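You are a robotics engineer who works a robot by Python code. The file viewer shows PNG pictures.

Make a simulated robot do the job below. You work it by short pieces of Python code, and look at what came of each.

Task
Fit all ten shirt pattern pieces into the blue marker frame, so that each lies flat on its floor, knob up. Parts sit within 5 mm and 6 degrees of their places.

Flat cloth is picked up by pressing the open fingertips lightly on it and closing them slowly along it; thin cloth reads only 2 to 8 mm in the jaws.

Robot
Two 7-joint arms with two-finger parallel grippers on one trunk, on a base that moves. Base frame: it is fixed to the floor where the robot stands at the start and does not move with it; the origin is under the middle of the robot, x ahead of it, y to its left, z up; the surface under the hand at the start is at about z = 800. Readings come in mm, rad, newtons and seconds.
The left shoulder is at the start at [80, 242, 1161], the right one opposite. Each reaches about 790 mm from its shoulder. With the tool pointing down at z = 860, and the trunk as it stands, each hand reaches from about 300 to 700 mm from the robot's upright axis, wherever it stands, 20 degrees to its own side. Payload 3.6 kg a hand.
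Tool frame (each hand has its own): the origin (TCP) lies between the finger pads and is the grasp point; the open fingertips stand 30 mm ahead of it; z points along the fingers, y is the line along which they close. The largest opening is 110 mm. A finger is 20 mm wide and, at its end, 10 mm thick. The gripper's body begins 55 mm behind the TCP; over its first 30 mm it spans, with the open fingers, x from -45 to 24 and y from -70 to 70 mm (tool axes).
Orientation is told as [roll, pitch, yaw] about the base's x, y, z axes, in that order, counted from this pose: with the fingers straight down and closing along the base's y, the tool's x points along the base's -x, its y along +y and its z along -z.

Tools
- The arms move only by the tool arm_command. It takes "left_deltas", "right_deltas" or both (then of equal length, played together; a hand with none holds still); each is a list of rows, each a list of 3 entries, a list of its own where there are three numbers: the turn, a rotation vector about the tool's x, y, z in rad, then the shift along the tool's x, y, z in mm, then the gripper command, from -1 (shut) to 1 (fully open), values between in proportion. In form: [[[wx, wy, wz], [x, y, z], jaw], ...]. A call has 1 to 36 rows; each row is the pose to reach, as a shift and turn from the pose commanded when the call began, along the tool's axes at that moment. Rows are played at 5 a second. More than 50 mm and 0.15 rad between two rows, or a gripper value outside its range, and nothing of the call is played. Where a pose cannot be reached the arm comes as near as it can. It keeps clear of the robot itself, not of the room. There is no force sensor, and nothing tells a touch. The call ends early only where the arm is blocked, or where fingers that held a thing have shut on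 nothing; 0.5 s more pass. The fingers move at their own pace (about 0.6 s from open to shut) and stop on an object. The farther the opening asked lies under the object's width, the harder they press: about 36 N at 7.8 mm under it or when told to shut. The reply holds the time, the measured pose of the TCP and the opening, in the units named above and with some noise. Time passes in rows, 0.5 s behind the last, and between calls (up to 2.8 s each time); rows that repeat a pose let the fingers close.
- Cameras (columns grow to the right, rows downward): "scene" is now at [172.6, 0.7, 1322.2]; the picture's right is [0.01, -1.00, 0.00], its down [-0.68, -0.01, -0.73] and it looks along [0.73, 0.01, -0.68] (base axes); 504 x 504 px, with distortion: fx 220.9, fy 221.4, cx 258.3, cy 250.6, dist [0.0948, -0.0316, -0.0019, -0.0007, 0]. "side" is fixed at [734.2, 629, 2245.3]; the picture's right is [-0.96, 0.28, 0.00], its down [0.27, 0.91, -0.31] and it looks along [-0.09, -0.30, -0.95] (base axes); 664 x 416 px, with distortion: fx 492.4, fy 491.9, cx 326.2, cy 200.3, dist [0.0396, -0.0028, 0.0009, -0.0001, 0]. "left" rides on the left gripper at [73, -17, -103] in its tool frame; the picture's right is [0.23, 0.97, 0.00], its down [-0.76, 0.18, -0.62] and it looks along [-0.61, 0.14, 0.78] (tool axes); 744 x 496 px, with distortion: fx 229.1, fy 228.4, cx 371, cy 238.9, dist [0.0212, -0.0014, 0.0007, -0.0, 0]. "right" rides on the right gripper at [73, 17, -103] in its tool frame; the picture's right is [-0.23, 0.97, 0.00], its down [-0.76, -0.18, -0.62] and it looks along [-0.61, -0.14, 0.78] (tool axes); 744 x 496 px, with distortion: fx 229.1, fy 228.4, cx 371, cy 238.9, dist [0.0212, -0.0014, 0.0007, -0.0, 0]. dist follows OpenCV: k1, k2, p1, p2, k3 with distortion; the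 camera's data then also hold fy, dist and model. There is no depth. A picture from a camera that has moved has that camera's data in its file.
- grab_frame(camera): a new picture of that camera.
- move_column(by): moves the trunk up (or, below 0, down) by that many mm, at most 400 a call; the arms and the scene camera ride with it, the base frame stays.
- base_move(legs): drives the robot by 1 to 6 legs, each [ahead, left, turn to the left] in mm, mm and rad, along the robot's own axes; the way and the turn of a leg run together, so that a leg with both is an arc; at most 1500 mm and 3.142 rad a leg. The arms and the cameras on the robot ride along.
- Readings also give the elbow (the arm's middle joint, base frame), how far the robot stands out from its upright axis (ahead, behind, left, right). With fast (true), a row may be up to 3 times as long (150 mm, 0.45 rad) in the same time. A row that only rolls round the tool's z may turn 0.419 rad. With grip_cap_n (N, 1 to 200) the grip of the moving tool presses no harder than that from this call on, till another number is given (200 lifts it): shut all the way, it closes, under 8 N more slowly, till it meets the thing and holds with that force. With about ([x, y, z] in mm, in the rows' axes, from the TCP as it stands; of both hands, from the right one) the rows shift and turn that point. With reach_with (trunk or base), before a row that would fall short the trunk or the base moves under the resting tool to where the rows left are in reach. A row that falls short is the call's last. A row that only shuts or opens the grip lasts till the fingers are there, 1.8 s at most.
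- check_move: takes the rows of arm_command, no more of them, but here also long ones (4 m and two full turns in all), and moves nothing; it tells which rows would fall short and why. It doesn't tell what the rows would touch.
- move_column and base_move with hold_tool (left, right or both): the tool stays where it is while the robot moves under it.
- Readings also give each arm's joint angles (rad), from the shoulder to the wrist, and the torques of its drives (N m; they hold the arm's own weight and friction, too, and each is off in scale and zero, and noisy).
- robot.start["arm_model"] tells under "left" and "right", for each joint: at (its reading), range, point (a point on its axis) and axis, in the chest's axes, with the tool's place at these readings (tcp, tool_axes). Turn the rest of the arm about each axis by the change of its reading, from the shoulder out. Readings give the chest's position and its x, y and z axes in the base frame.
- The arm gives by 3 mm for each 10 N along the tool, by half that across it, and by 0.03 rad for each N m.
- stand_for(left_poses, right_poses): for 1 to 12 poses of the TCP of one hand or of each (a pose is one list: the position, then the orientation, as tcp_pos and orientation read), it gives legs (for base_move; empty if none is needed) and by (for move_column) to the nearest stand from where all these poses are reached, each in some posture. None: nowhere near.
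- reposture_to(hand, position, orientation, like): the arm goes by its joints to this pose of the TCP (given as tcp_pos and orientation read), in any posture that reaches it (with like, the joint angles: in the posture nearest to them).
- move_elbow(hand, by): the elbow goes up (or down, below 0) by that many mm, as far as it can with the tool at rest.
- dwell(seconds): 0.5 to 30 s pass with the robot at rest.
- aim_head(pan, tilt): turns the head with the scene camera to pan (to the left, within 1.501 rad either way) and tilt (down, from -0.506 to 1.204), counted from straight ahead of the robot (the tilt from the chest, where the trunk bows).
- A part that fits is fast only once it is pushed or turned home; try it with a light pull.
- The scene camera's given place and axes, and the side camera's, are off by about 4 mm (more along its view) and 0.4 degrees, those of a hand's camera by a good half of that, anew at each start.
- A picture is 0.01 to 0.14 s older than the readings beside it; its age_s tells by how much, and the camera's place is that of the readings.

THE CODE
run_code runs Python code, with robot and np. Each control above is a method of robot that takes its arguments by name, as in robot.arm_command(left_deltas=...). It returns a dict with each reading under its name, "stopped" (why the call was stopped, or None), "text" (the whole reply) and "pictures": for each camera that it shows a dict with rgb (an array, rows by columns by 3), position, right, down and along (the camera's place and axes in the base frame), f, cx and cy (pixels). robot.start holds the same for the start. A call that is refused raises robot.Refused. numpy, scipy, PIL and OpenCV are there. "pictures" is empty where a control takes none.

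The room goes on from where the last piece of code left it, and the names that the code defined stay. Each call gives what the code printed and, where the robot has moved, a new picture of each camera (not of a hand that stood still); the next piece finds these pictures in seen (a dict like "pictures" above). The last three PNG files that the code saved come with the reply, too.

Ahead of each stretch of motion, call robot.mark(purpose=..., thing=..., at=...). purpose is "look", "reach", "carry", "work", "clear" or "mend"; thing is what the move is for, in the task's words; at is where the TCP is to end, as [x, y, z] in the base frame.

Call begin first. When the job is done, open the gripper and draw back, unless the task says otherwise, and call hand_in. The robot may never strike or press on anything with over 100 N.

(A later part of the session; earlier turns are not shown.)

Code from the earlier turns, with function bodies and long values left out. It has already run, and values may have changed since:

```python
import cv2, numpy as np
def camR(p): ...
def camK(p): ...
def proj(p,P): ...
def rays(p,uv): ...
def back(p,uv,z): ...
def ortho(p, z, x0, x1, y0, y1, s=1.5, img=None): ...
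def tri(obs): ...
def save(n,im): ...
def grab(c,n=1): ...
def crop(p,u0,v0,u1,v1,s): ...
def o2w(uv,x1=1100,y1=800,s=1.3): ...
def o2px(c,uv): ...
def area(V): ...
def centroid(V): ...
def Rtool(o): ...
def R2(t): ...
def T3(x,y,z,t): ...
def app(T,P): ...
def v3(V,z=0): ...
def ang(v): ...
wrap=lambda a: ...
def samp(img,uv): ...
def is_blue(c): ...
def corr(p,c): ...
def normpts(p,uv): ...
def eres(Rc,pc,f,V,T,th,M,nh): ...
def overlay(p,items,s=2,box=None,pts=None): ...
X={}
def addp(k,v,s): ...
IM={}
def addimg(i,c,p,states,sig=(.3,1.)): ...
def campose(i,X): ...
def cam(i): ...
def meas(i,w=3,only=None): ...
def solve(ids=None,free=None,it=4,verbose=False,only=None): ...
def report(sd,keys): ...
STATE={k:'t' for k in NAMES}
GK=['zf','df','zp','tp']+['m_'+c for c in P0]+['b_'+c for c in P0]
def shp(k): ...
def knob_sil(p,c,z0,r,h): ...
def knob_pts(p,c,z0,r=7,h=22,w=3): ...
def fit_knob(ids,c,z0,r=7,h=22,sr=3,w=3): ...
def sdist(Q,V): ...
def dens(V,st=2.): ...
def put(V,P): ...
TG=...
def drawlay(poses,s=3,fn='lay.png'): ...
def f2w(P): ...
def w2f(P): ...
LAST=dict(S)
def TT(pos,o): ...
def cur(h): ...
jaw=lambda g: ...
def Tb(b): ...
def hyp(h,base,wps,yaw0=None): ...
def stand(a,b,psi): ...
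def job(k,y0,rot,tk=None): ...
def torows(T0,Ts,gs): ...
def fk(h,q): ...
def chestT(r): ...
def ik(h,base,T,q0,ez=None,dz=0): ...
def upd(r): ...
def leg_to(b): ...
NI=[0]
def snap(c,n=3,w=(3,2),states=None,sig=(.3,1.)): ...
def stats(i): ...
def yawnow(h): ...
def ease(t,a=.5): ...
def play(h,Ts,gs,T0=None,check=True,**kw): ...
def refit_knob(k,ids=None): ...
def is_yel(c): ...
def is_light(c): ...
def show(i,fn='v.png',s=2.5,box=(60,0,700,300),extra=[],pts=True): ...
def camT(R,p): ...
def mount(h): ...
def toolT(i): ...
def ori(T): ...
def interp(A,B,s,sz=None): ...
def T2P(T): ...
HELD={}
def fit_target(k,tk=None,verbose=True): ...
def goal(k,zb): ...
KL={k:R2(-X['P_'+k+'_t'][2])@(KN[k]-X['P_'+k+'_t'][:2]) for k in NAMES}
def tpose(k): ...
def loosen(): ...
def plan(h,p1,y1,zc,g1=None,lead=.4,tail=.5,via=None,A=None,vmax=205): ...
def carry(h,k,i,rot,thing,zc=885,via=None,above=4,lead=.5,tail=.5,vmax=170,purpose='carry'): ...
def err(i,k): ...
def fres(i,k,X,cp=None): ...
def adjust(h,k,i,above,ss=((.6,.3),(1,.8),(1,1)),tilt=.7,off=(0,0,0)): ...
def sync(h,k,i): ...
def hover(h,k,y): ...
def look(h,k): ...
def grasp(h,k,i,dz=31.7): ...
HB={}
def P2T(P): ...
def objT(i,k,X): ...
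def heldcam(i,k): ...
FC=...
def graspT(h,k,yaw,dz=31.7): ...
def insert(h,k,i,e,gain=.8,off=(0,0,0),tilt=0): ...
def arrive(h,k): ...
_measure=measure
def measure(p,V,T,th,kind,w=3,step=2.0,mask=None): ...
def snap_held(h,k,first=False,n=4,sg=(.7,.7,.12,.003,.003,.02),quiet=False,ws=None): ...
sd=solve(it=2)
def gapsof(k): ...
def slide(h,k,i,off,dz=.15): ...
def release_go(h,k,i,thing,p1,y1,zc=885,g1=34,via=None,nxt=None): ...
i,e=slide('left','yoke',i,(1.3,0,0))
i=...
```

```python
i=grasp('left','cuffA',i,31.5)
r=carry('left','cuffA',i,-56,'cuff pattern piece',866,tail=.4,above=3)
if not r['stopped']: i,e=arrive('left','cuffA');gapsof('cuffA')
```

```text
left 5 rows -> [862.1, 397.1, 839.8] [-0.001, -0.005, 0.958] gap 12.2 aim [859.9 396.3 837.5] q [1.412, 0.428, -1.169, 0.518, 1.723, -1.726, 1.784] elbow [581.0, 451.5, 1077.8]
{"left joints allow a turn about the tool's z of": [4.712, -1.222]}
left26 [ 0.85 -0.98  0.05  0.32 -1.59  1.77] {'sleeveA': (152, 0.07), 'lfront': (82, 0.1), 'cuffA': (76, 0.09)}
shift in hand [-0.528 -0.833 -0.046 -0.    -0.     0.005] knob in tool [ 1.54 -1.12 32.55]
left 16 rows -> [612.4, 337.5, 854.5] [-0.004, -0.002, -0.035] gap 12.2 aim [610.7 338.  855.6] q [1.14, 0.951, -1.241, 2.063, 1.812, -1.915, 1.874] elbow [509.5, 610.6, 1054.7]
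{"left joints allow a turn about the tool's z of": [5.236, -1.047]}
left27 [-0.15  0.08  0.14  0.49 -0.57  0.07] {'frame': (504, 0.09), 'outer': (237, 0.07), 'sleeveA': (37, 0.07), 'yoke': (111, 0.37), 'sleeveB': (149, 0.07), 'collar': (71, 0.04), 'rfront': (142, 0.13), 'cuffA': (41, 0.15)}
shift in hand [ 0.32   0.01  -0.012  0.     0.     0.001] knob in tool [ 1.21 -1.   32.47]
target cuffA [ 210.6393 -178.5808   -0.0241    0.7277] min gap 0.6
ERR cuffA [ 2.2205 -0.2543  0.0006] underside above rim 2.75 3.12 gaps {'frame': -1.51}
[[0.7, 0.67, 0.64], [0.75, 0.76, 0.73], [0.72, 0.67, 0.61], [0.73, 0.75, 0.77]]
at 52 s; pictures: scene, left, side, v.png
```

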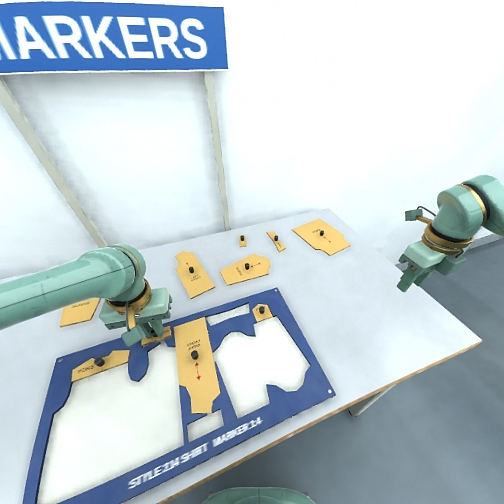

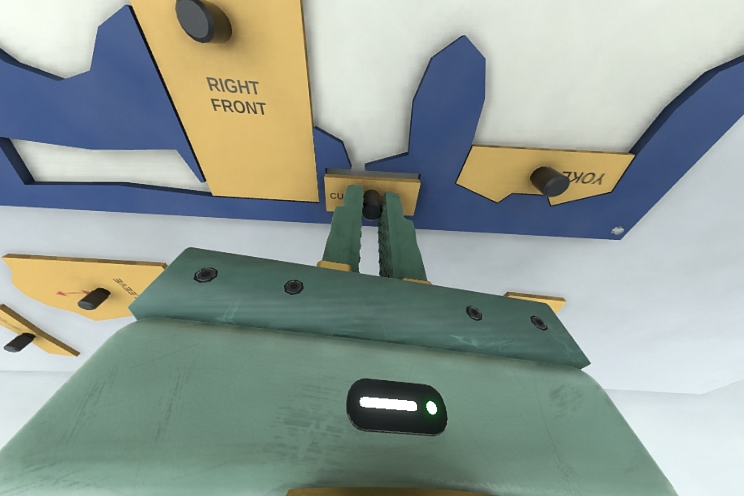

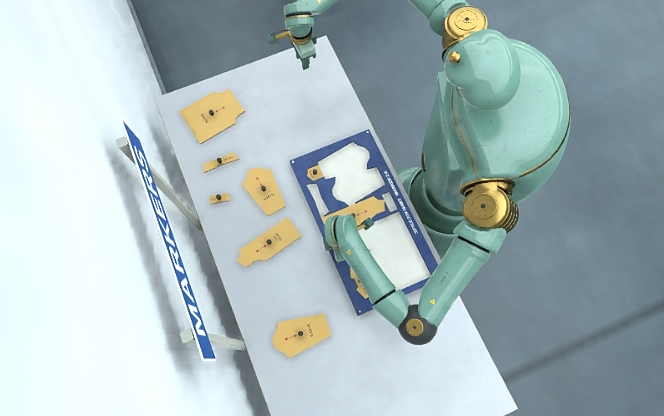

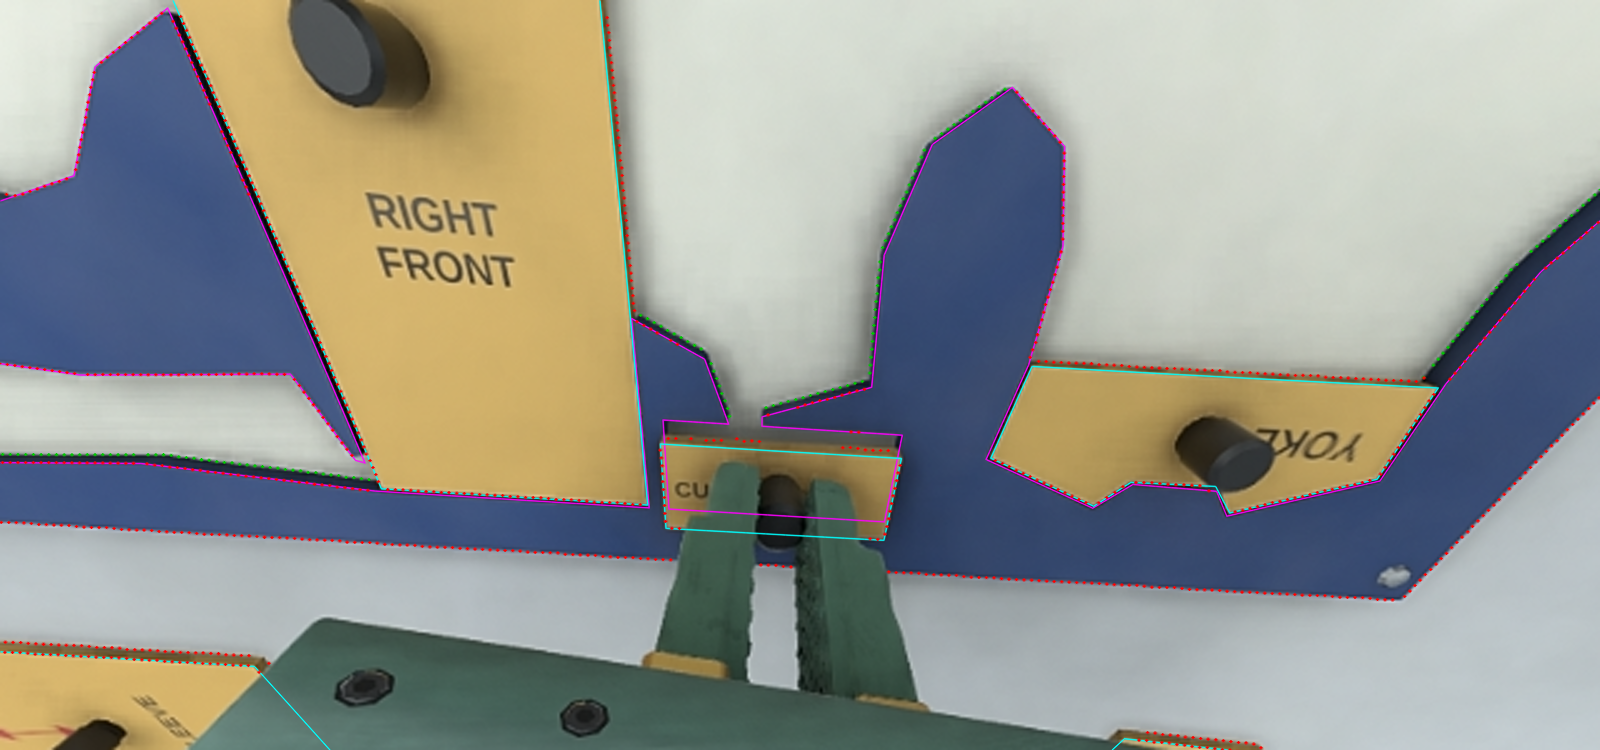

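```python
def settle(h,k,i,e,off=(0,0,0),tol=1.1,tilt=0,gain=.7,boost=.35):
    off=np.array(off,float);d=e-off;n=np.linalg.norm(d[:2]);ex=np.r_[-d[:2]/max(n,1e-6)*min(boost,n*.3),0]
    adjust(h,k,i,1.0,tilt=tilt,off=off+ex,ss=((.7,.4),(1,1)))
    i=snap_held(h,k,quiet=True);e=err(i,k)
    if np.abs((e-off)[:2]).max()<tol and abs(e[2]-off[2])*np.abs(shp(k)).max()<.8: i,e=insert(h,k,i,e,gain,off)
    else: print('not lowered')
    return i,e
i,e=settle('left','cuffA',i,e,(.1,0,0))
```

```text
left 2 rows -> [611.1, 338.0, 853.1] [-0.004, -0.002, -0.035] gap 12.2 aim [610.2 338.1 853.4] q [1.134, 0.951, -1.243, 2.07, 1.801, -1.909, 1.881] elbow [506.3, 606.2, 1052.5]
{"left joints allow a turn about the tool's z of": [5.236, -1.047]}
shift in hand [-0.904 -0.016  0.005 -0.    -0.     0.002] knob in tool [ 2.2  -1.17 32.45]
ERR cuffA [-1.0025 -0.6664  0.0036] underside above rim 0.7 1.03 gaps {'frame': -0.36}
not lowered
at 53 s; pictures: scene, side
```

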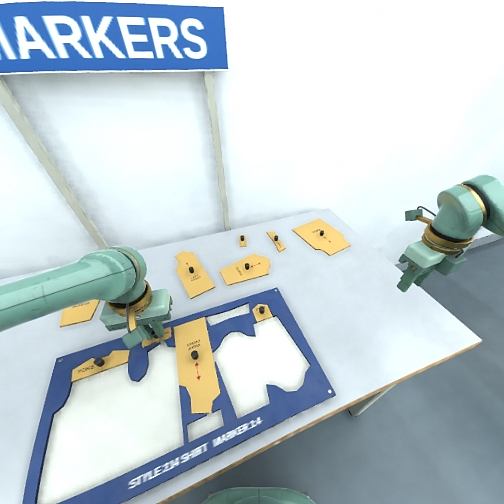

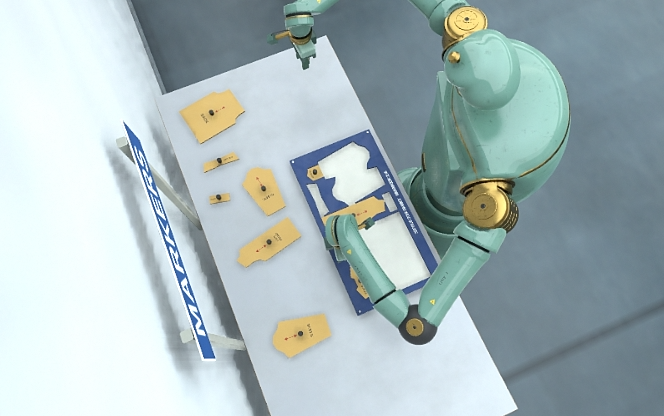

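```python
def measure(p,V,T,th,kind,w=3,step=2.0,mask=None):
    M=_measure(p,V,T,th,kind,w,step,mask)
    if kind=='p' and len(M) and T[2,3]>810:
        if T[2,3]>816: M=M[~((M[:,1]==0)&(M[:,4]>0))]
        ft=M[:,1]>.9
        if ft.any():   # keep foot points only in front of open, light floor
            c=proj(p,app(T,np.zeros(3)));n=M[:,2:4]-c
            j=M[:,0].astype(int);a=proj(p,app(T,v3(V[j]*.6+.4*V[(j+1)%len(V)])));b=proj(p,app(T,v3(V[j]*.4+.6*V[(j+1)%len(V)])));t=np.nan_to_num(b-a,nan=1.);t/=np.linalg.norm(t,axis=1,keepdims=True);n=np.c_[t[:,1],-t[:,0]]
            L=is_light(samp(p['rgb'],(M[:,2:4]+3*n)[None])[0])|is_light(samp(p['rgb'],(M[:,2:4]-3*n)[None])[0])
            M=M[~ft|L]
    return M
save('w.png',np.vstack([crop(IM[q]['p'],300,155,440,230,6) for q in('left26','left27',i)]))
IM.pop(i);meas('left27',2,['cuffA']);sd=solve(it=2);print(X['P_cuffA_c27'])
sync('left','cuffA','left26');i=snap_held('left','cuffA',sg=(.2,.2,.1,.003,.003,.005));e=err(i,'cuffA');show(i,box=(280,130,470,260),s=7)
```

```text
[ 0.07263165  0.05637913  0.00853049  0.00003384  0.00001087 -0.00060915]
left29 [ 0.01  0.33 -0.21  1.26 -1.4   1.11] {'frame': (507, 0.07), 'outer': (236, 0.07), 'sleeveA': (15, 0.08), 'yoke': (111, 0.08), 'sleeveB': (146, 0.07), 'collar': (69, 0.04), 'rfront': (146, 0.1), 'cuffA': (25, 0.07)}
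shift in hand [ 0.037  0.005  0.011 -0.    -0.     0.   ] knob in tool [ 1.58 -1.08 32.43]
ERR cuffA [-0.3702 -0.6713  0.0004] underside above rim 0.72 1.05 gaps {'frame': -0.07}
at 53 s; pictures: w.png, v.png
```

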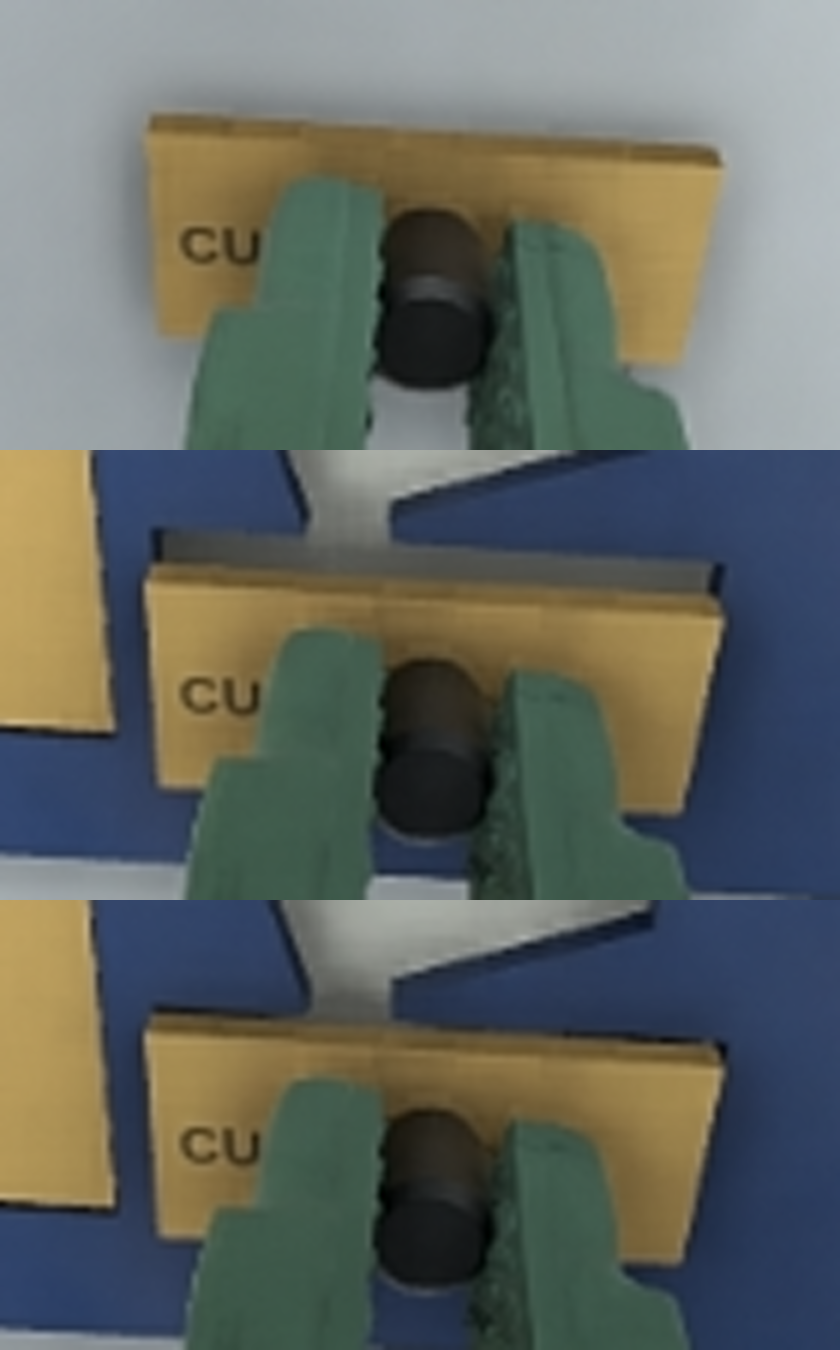

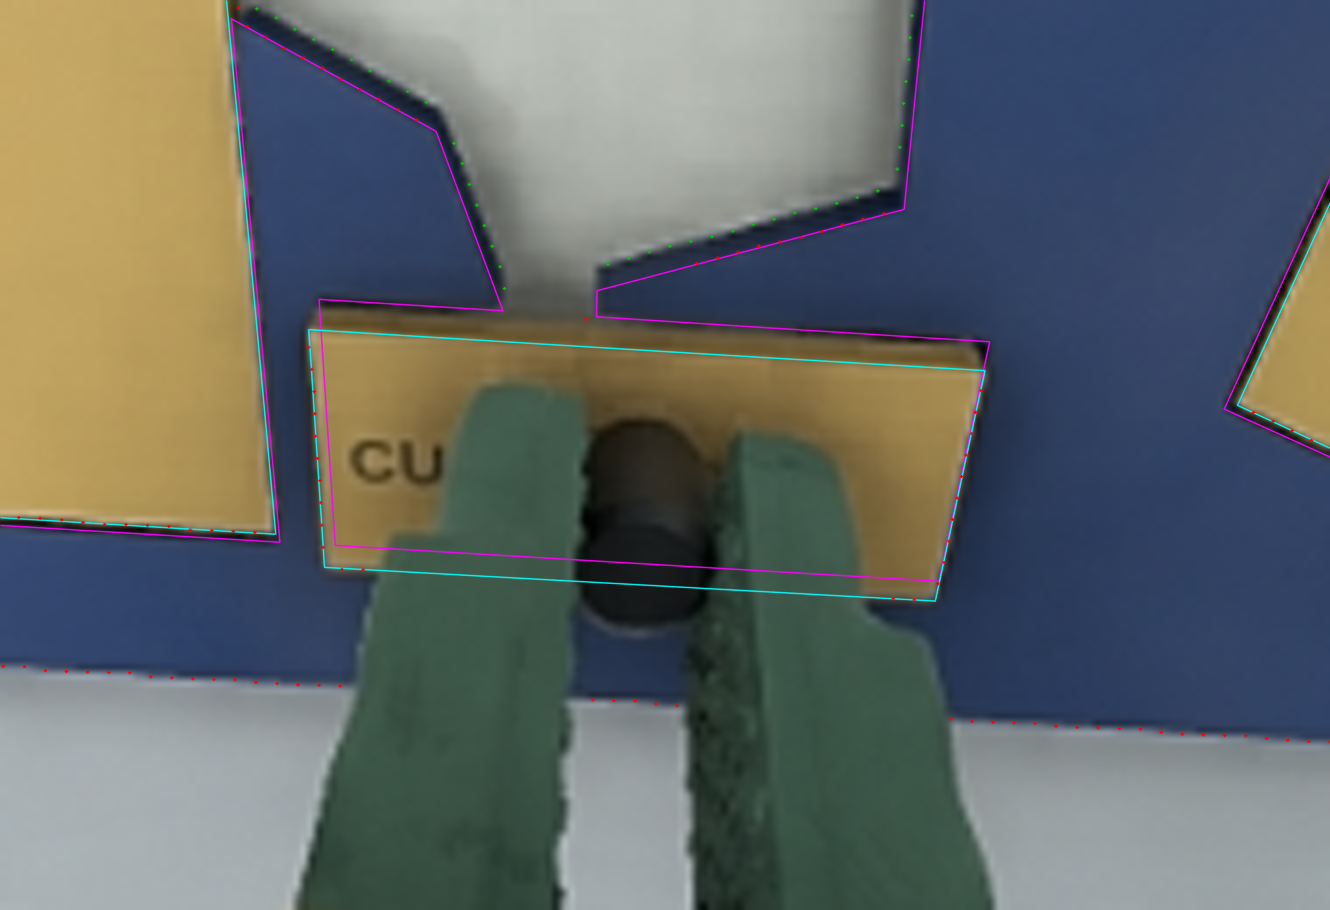

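```python
snap_held.__defaults__=(False,4,(.25,.25,.1,.003,.003,.006),False,None)
i,e=insert('left','cuffA',i,e,gain=1.1,off=(.1,0,0))
```

```text
left 4 rows -> [610.3, 339.2, 846.9] [-0.004, -0.002, -0.035] gap 12.2 aim [610.9 338.3 846.5] q [1.117, 0.949, -1.244, 2.061, 1.778, -1.895, 1.868] elbow [507.0, 610.0, 1052.9]
{"left joints allow a turn about the tool's z of": [4.887, -1.047]}
left30 [ 0.35 -0.63 -0.85  0.54  0.33  0.27] {'frame': (492, 0.08), 'outer': (233, 0.07), 'sleeveA': (13, 0.1), 'yoke': (127, 0.08), 'sleeveB': (139, 0.07), 'collar': (60, 0.05), 'rfront': (152, 0.09), 'cuffA': (32, 0.07)}
shift in hand [ 0.034 -0.049 -0.017  0.    -0.002  0.001] knob in tool [ 1.52 -1.19 32.45]
ERR cuffA [-0.2459  0.2314  0.0017] underside above rim -5.71 -5.48 gaps {'frame': 0.38}
[9.9, 3.45, 5.63, 2.0, 0.06, -0.13, -0.04]
at 54 s; pictures: scene, left, side, v.png
```

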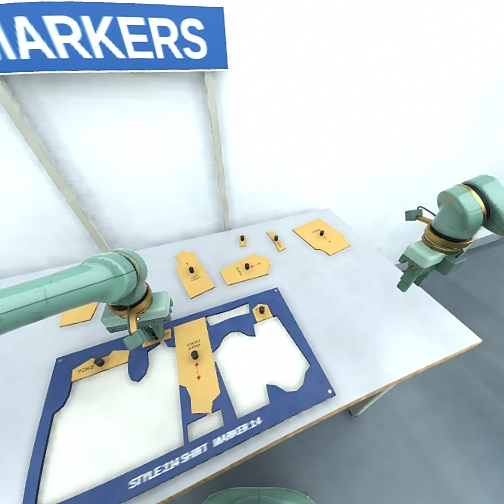

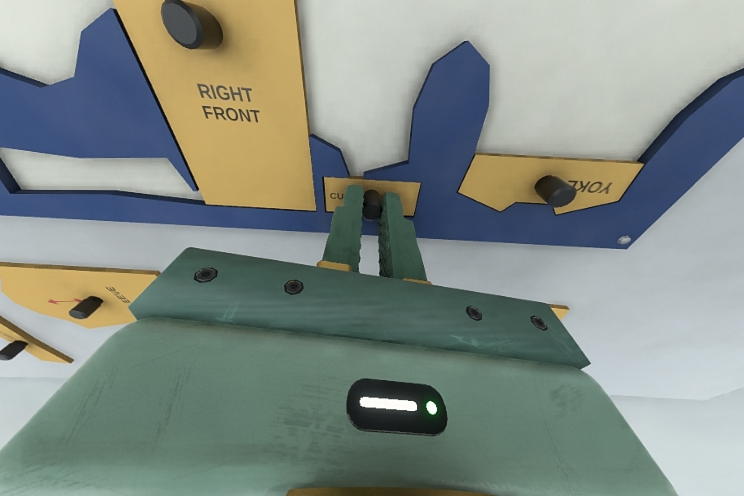

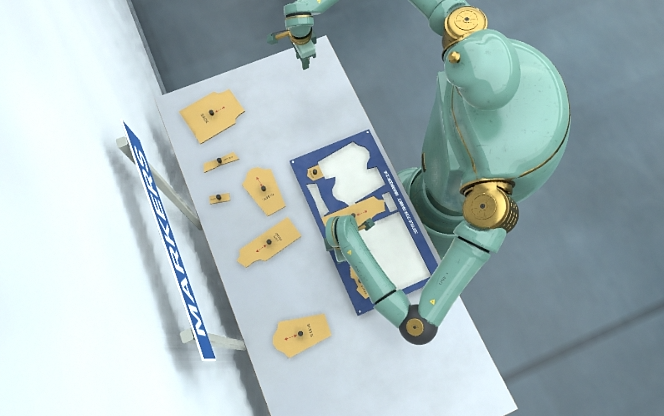

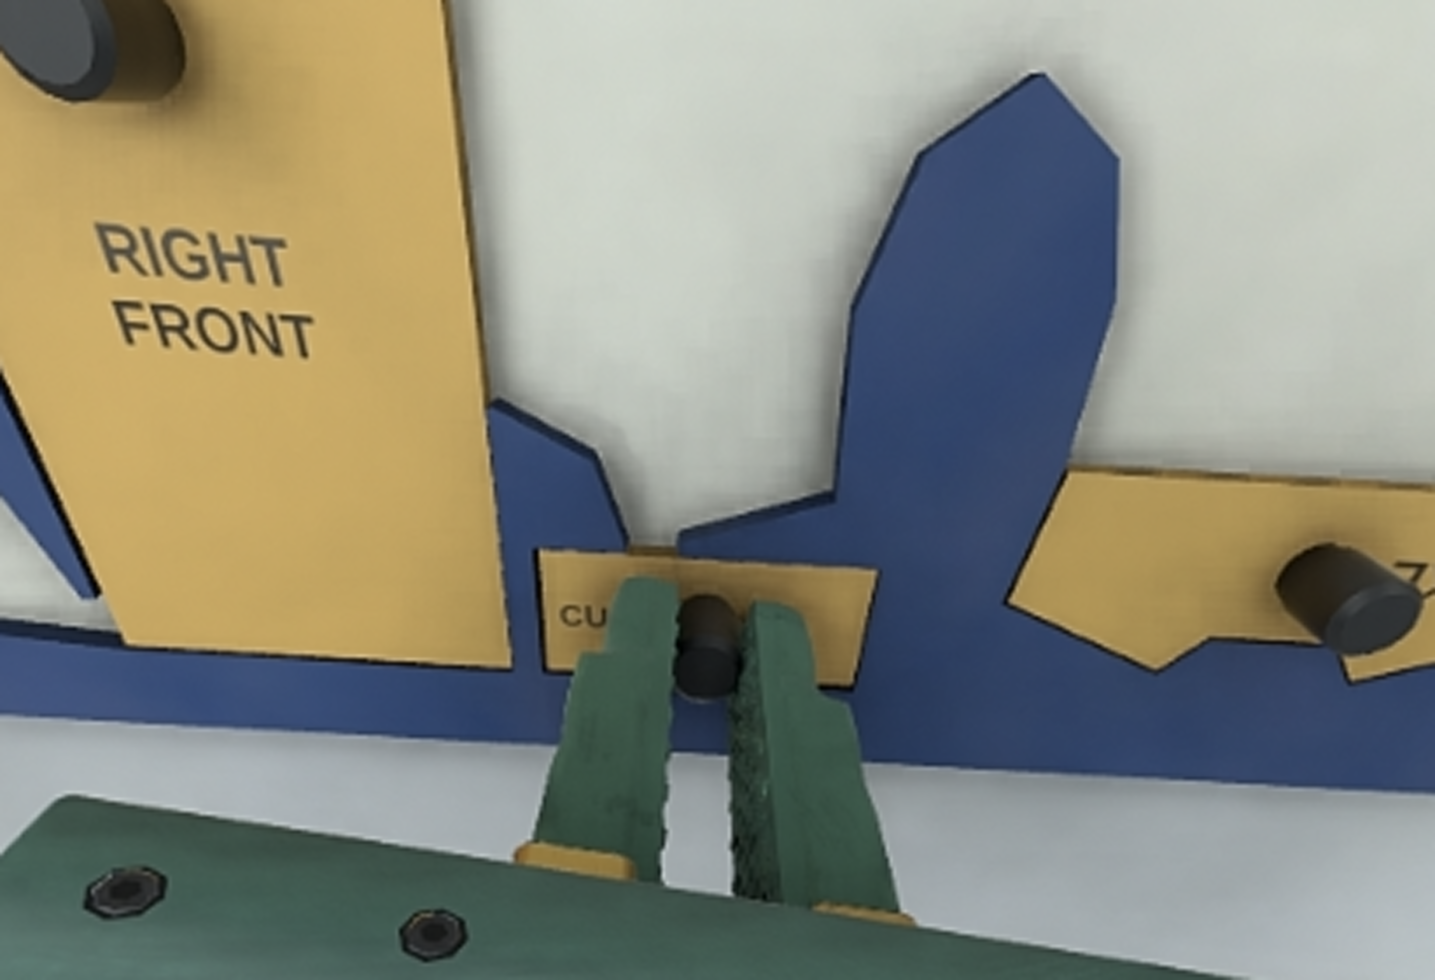

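```python
def retarget(k,c,th):
    TG[k]=np.r_[np.array(c)-R2(th)@centroid(shp(k)),th];fit_target(k);fit_target(k,verbose=False)
cA=put(centroid(shp('sleeveA'))[None],TG['sleeveA'])[0];cB=put(centroid(shp('sleeveB'))[None],TG['sleeveB'])[0];print(cA,cB)
retarget('sleeveA',[81,-431],-np.pi-.023);retarget('sleeveB',[80.5,-342.3],-.021)
gapsof('sleeveA');gapsof('sleeveB')
b=np.array(LAST['robot x, y, heading']);res={y:hyp('left',b,job('sleeveA',y,-175)) for y in(65,-65)};print(res)
y=65 if res[65]=='ok' else -65;assert res[y]=='ok'
refit_knob('sleeveA')
r=release_go('left','cuffA',i,'cuff pattern piece',hover('left','sleeveA',y),y,zc=880,g1=38,nxt='sleeve pattern piece')
i=look('left','sleeveA');show(i,box=(200,0,600,300),s=3.5)
```

```text
[  80.68842355 -341.29381665] [  82.07202581 -432.8434424 ]
target sleeveA [  82.896  -429.5525   -3.1666    0.7378] min gap 0.62
target sleeveB [  81.9658 -344.9369   -0.0196    0.7076] min gap 0.6
[[0.87, 22.02, 0.79], [0.71, 34.59, 13.94], [0.75, 0.77, 0.79], [0.73, 0.69, 0.64], [0.85, 0.78, 0.7], [0.9, 0.77, 0.65], [0.76, 0.77, 0.79], [0.7, 0.71, 0.72], [0.71, 0.73, 0.75]]
[[0.69, 0.73, 0.76], [0.68, 34.68, 13.8], [0.65, 0.67, 0.69], [0.74, 0.72, 0.7], [0.7, 0.7, 0.71], [0.75, 0.69, 0.62], [0.69, 0.74, 0.8], [0.68, 0.79, 0.9], [7.76, 0.7, 0.67]]
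{65: 'ok', -65: 'ok'}
knob sleeveA [783.94 536.82   6.62  16.61] 9 0.25
left 1 rows -> [610.7, 339.1, 846.4] [-0.003, -0.002, -0.035] gap 28.5 aim [610.4 338.5 846.8] q [1.117, 0.949, -1.244, 2.059, 1.778, -1.895, 1.866] elbow [507.0, 610.0, 1052.9]
{"left joints allow a turn about the tool's z of": [4.887, -1.047]}
left 14 rows -> [783.8, 536.5, 872.0] [-0.003, 0.007, 1.14] gap 37.2 aim [782.9 537.3 872. ] q [1.269, 1.023, -1.148, 1.227, 1.915, -1.815, 2.11] elbow [506.4, 623.0, 1089.4]
{"left joints allow a turn about the tool's z of": [5.061, -0.873]}
left31 [ 0.75  0.09  0.46 -0.42  0.92 -0.05] {'outer': (81, 0.05), 'sleeveA': (163, 0.05)}
knob sleeveA [783.97 536.8    6.58  16.75] 10 0.26
sleeveA [[-79.73, 30.98], [-78.59, -31.9], [52.5, -49.21], [61.01, -31.37], [77.53, -16.26], [83.21, 2.38], [77.07, 21.05], [59.92, 35.65], [50.47, 53.34]] knob [1.75516698 1.54995231] [1.41446828 1.09594069]
target sleeveA [  83.081  -429.5004   -3.1664    0.738 ] min gap 0.63
placed cuffA [-0.2459  0.2314  0.0017]
placed yoke [0.6707 0.7452 0.0011]
placed pocket [0.7115 0.6608 0.0022]
placed rfront [0.0486 0.9297 0.001 ]
at 57 s; pictures: scene, left, side, v.png
```

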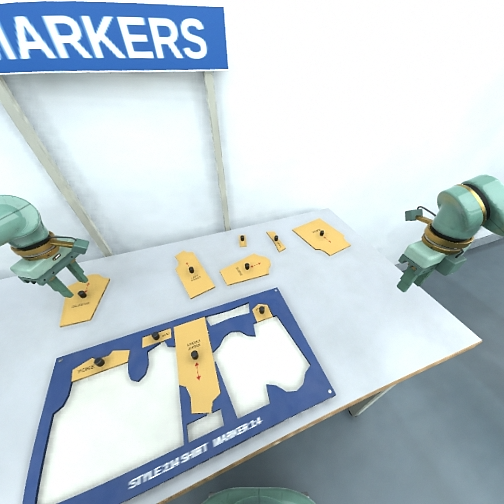

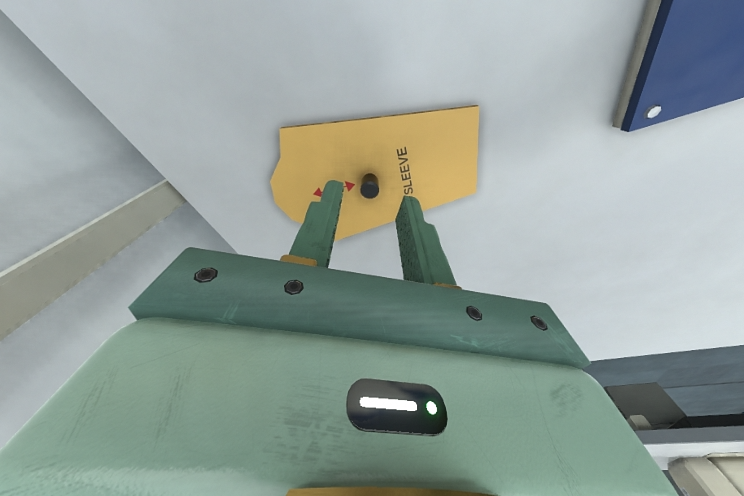

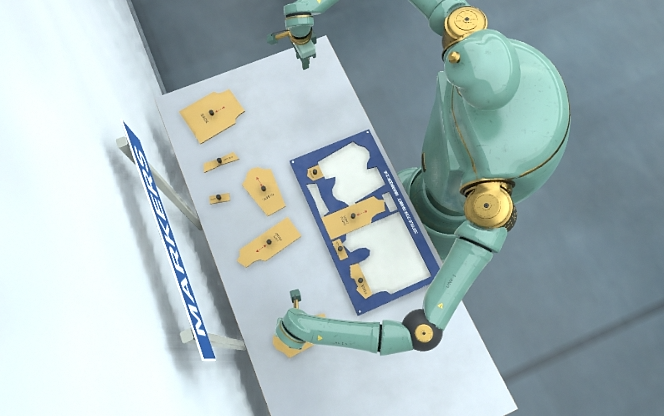

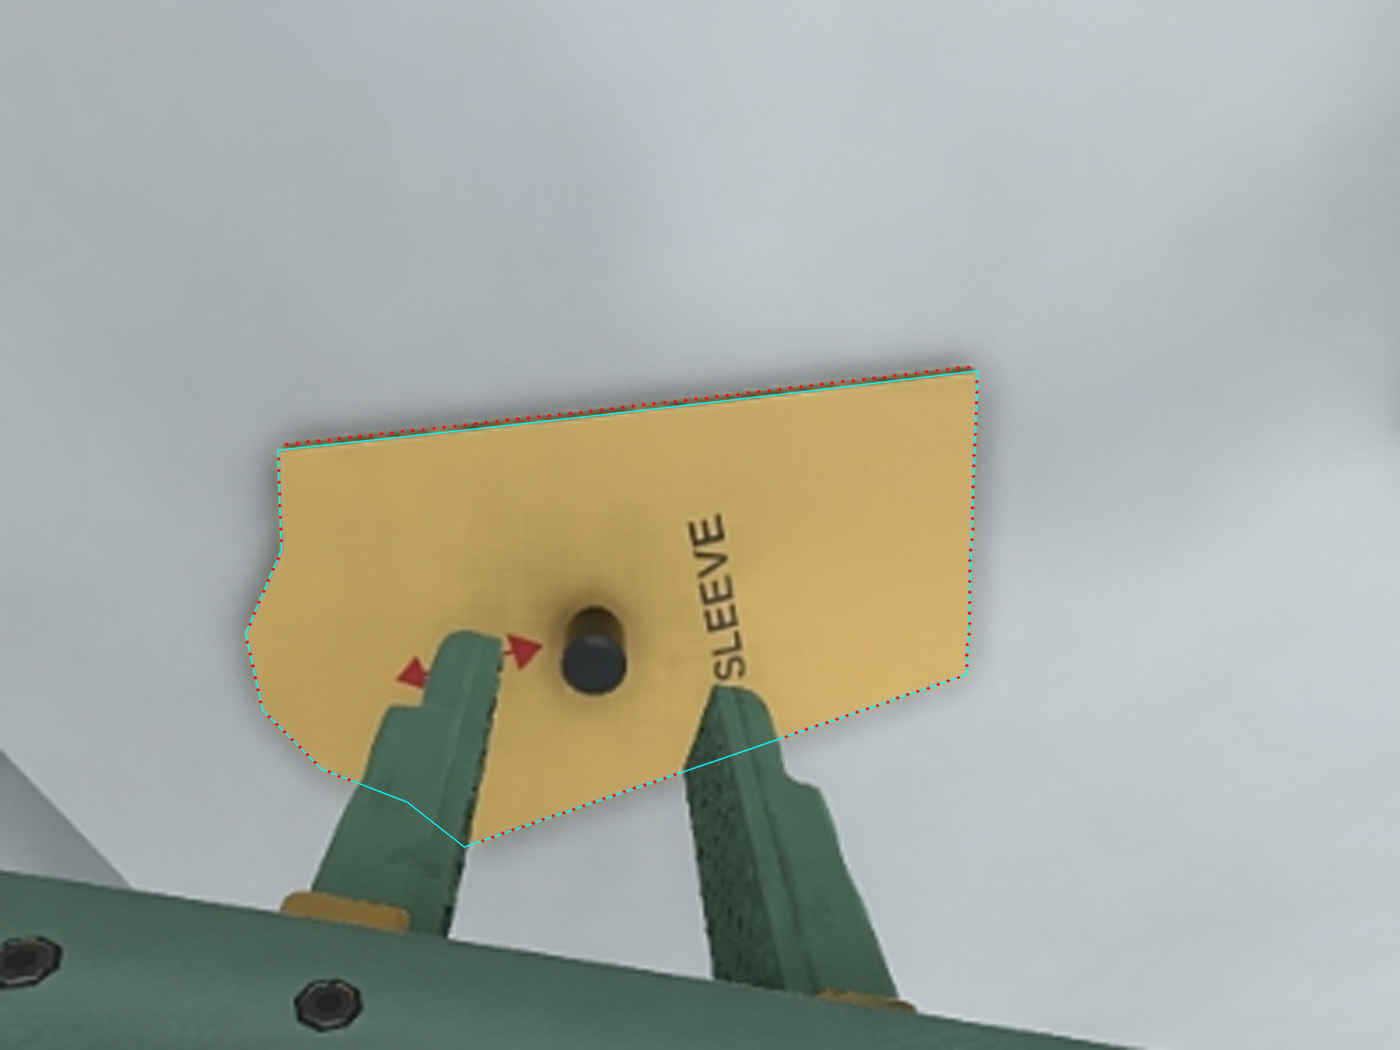

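```python
i=grasp('left','sleeveA',i,31.2)
r=carry('left','sleeveA',i,-175,'sleeve pattern piece',884,tail=.6,above=3,lead=.4)
if not r['stopped']: i,e=arrive('left','sleeveA');gapsof('sleeveA');print(T2P(objT(i,'sleeveA',X)[0]))
```

```text
left 5 rows -> [784.4, 538.7, 836.6] [0.002, -0.002, 1.138] gap 12.7 aim [783.1 537.2 837.2] q [1.211, 0.988, -1.148, 1.168, 1.85, -1.726, 2.046] elbow [510.3, 618.6, 1070.6]
{"left joints allow a turn about the tool's z of": [5.061, -0.873]}
left32 [ 0.06 -0.93 -0.44  0.68  0.34 -0.73] {'outer': (50, 0.05), 'sleeveA': (192, 0.11)}
shift in hand [ 0.767  0.003  0.549 -0.001 -0.    -0.001] knob in tool [ 0.19 -1.04 31.39]
left 31 rows -> [510.0, 71.1, 850.8] [0.003, 0.002, -1.924] gap 12.7 aim [511.9  69.5 854.3] q [1.136, 0.084, -1.335, 1.74, 1.817, -2.285, 0.658] elbow [536.8, 355.3, 989.6]
{"left joints allow a turn about the tool's z of": [3.84, -2.443]}
left33 [ 0.04  1.52  1.44  1.19 -2.86  0.5 ] {'frame': (306, 0.07), 'outer': (259, 0.06), 'sleeveB': (54, 0.05), 'back': (149, 0.07), 'pocket': (40, 0.09), 'sleeveA': (131, 0.08)}
shift in hand [ 0.073  0.019  0.123 -0.     0.    -0.001] knob in tool [ 0.04 -1.03 31.22]
target sleeveA [  83.2595 -429.2362   -3.1661    0.6508] min gap 0.55
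ERR sleeveA [-1.5703  0.0798 -0.0031] underside above rim -0.06 0.38 gaps {'frame': -1.03, 'pocket': 2.94}
[[0.67, 22.02, 0.62], [0.67, 34.53, 13.93], [0.7, 0.68, 0.67], [0.64, 0.6, 0.57], [0.7, 0.64, 0.58], [0.73, 0.66, 0.59], [0.63, 0.66, 0.69], [0.61, 0.63, 0.66], [0.62, 0.65, 0.69]]
[511.26381155  71.85371378 820.11824372  -0.0036232    0.00104663  -3.03873496]
at 66 s; pictures: scene, left, side, v.png
```

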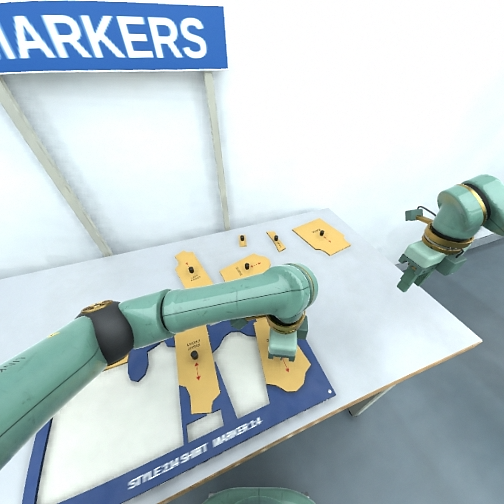

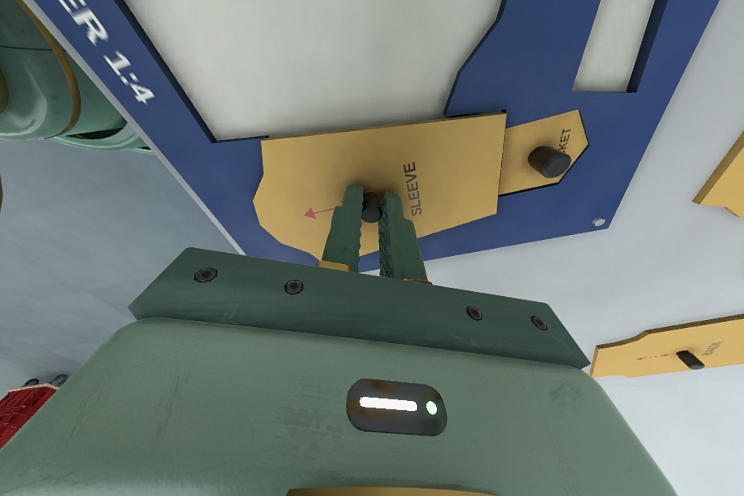

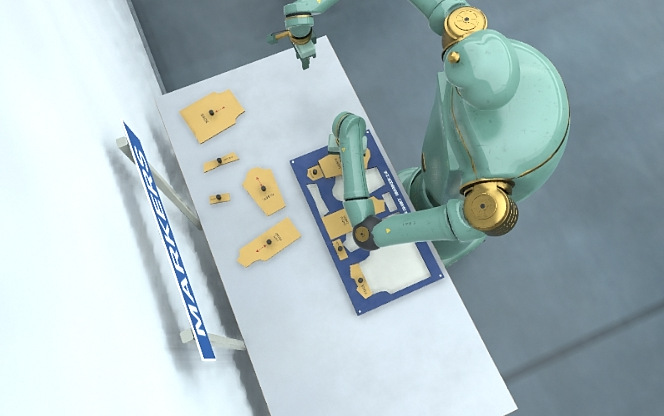

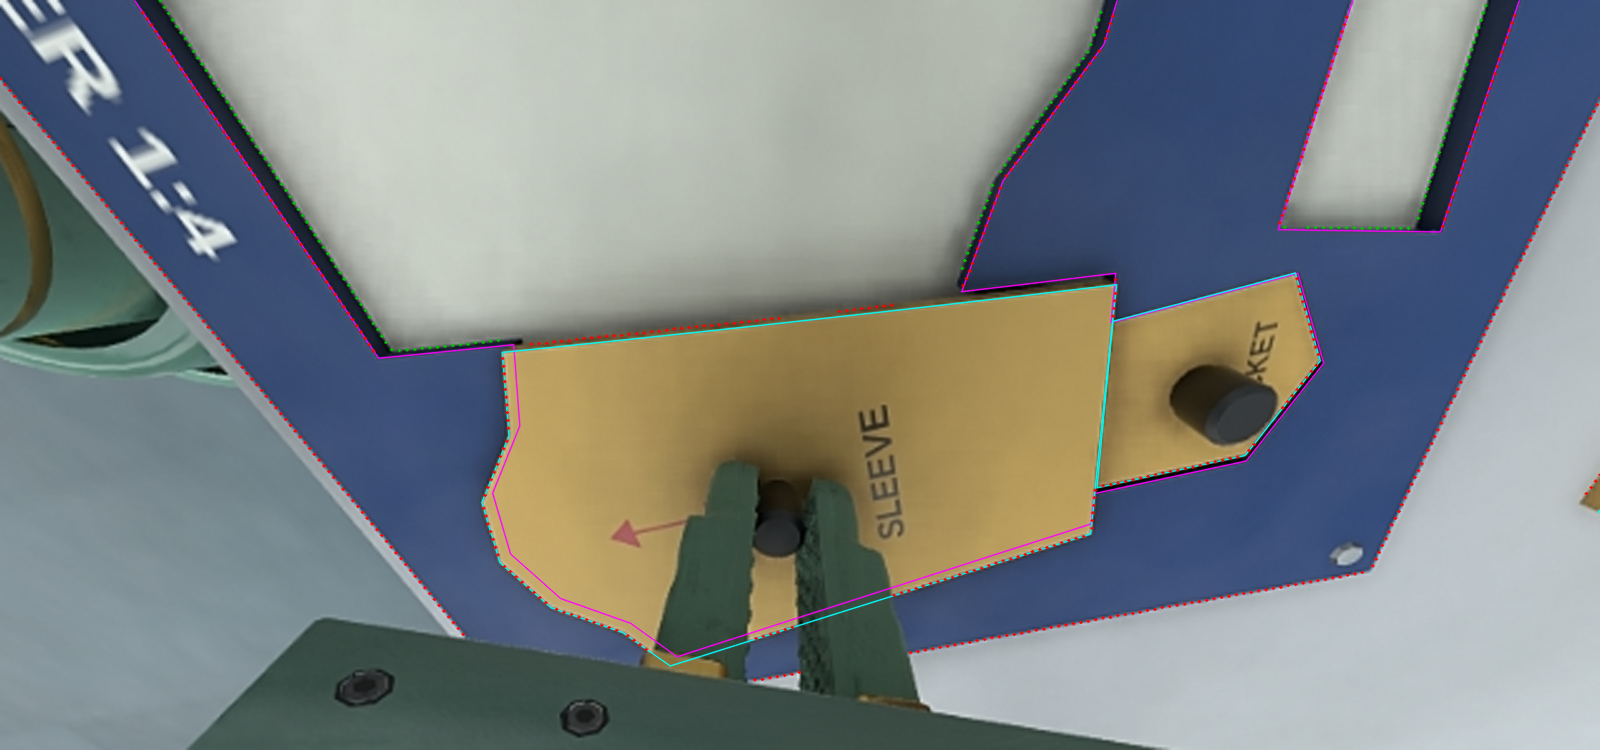

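```python
i,e=settle('left','sleeveA',i,e,(0,-.1,0),tol=.9,gain=.8)
```

```text
left 2 rows -> [513.1, 69.4, 852.4] [0.005, 0.002, -1.924] gap 12.7 aim [512.2  69.7 852.2] q [1.141, 0.082, -1.332, 1.733, 1.819, -2.285, 0.653] elbow [536.2, 350.3, 988.7]
{"left joints allow a turn about the tool's z of": [3.84, -2.443]}
shift in hand [ 0.005  0.009  0.007 -0.     0.     0.   ] knob in tool [ 0.17 -0.89 31.25]
ERR sleeveA [ 0.283  -0.7026 -0.0026] underside above rim 1.17 1.77 gaps {'frame': -0.23, 'pocket': 1.09}
left 4 rows -> [512.6, 70.0, 846.2] [0.003, -0.001, -1.921] gap 12.7 aim [512.   69.6 845.3] q [1.124, 0.084, -1.332, 1.726, 1.794, -2.274, 0.634] elbow [532.3, 354.1, 983.2]
{"left joints allow a turn about the tool's z of": [3.84, -2.443]}
left35 [ 0.24  0.31  1.47  0.48 -2.35 -0.64] {'frame': (319, 0.06), 'outer': (259, 0.06), 'sleeveB': (47, 0.04), 'back': (145, 0.06), 'pocket': (40, 0.04), 'sleeveA': (146, 0.06)}
shift in hand [-0.007 -0.07   0.01  -0.001 -0.001 -0.001] knob in tool [ 0.23 -0.91 31.25]
ERR sleeveA [ 0.718  -0.0676 -0.0023] underside above rim -5.51 -5.0 gaps {'frame': -0.2, 'pocket': 0.67}
[12.58, -4.01, 6.34, 3.32, -0.09, -0.22, -0.16]
at 67 s; pictures: scene, left, side, v.png
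```

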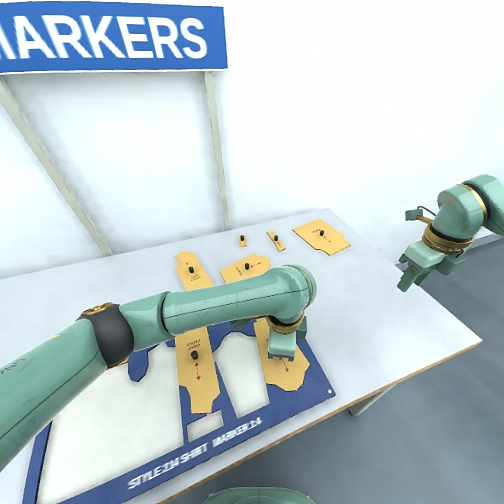

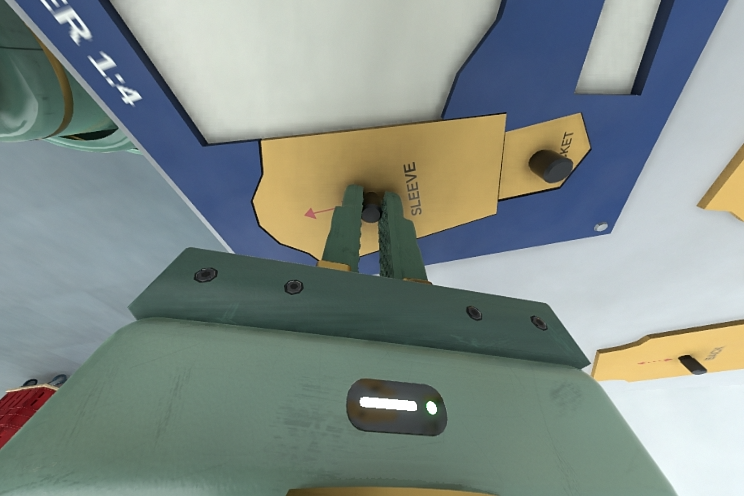

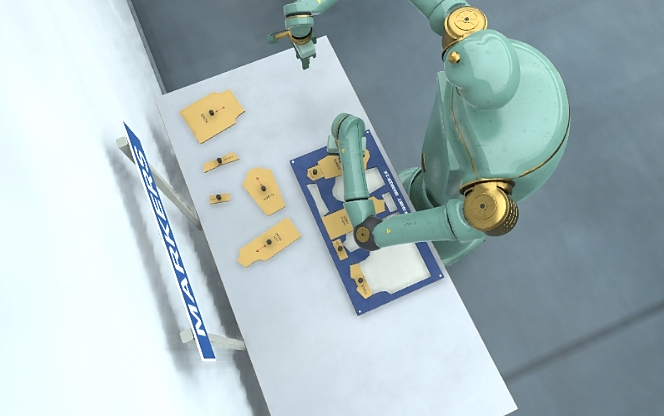

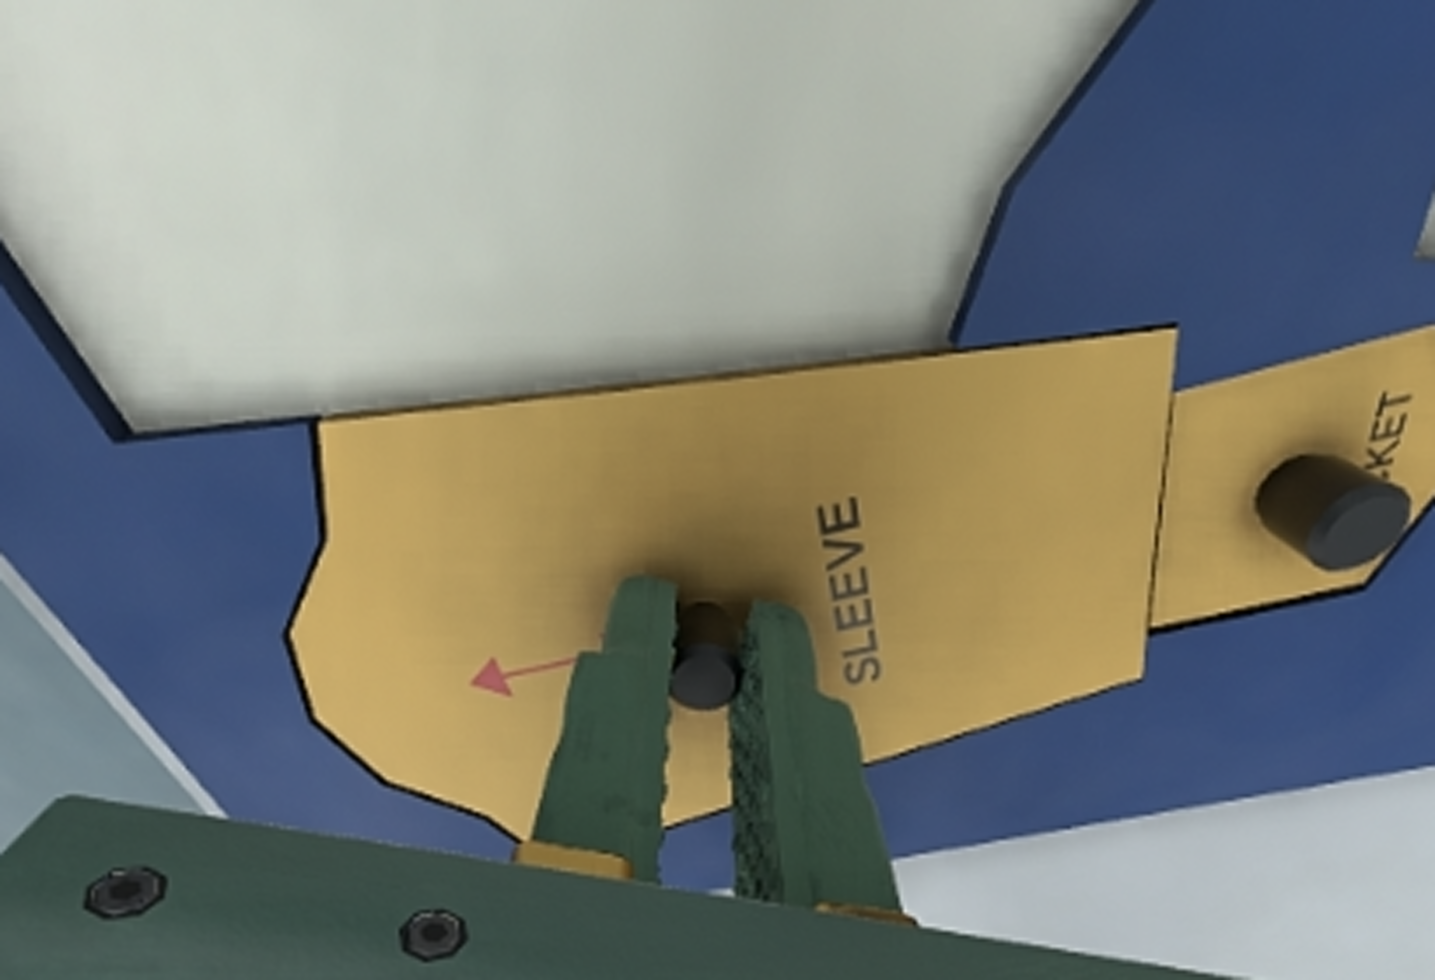

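```python
r=release_go('left','sleeveA',i,'sleeve pattern piece',[650,470,975],-40,zc=975,g1=50,via=(630,250))
b=np.array(LAST['robot x, y, heading'])
def axisdist(p,uvs):
    for d in rays(p,uvs):
        o=p['position'];t=((b[:2]-o[:2])@d[:2])/(d[:2]@d[:2]);P=o+t*d;v=P[:2]-b[:2];print('  z',P[2].round(),'r',np.linalg.norm(v).round(),'bearing',np.degrees(wrap(ang(v)-b[2])).round())
axisdist(cam('right10'),[(2,291),(50,282),(100,281),(150,286),(200,296)])
pr_=grab('right');axisdist(pr_,[(2,366),(50,342),(100,324),(150,318)])
for st in((-212,80,27),(-214,85,28)):
    bR=stand(*st);print(st,bR)
    for k,y0,rot in(('sleeveB',-135,84),('cuffB',-50,-76),('collar',-100,-90),('back',-230,169),('lfront',-65,-12)):
        print(' ',k,y0,hyp('right',bR,job(k,y0,rot),np.degrees(yawnow('right'))))
```

```text
left 1 rows -> [512.4, 72.4, 845.7] [0.003, -0.001, -1.921] gap 27.6 aim [512.7  69.7 845.9] q [1.122, 0.086, -1.332, 1.728, 1.792, -2.272, 0.635] elbow [531.4, 357.3, 985.2]
{"left joints allow a turn about the tool's z of": [3.84, -2.443]}
left 17 rows -> [648.5, 474.5, 974.6] [-0.002, 0.001, -0.692] gap 48.5 aim [650. 470. 975.] q [1.328, 1.318, -1.091, 2.018, 2.222, -2.08, 0.929] elbow [447.1, 681.9, 1133.3]
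{"left joints allow a turn about the tool's z of": [4.363, -2.094]}
  z 799.0 r 139.0 bearing 100.0
  z 772.0 r 122.0 bearing 103.0
  z 744.0 r 91.0 bearing 107.0
  z 719.0 r 45.0 bearing 113.0
  z 701.0 r 21.0 bearing -59.0
  z 871.0 r 180.0 bearing 45.0
  z 828.0 r 163.0 bearing 46.0
  z 778.0 r 132.0 bearing 49.0
  z 735.0 r 74.0 bearing 54.0
(-212, 80, 27) [159.54060004 100.93461715   0.5977389 ]
  sleeveB -135 ok
  cuffB -50 ok
  collar -100 ok
  back -230 ok
  lfront -65 ok
(-214, 85, 28) [156.92576652 105.64233907   0.61519219]
  sleeveB -135 ok
  cuffB -50 ok
  collar -100 ok
  back -230 ok
  lfront -65 ok
at 72 s; pictures: scene, left, side
```

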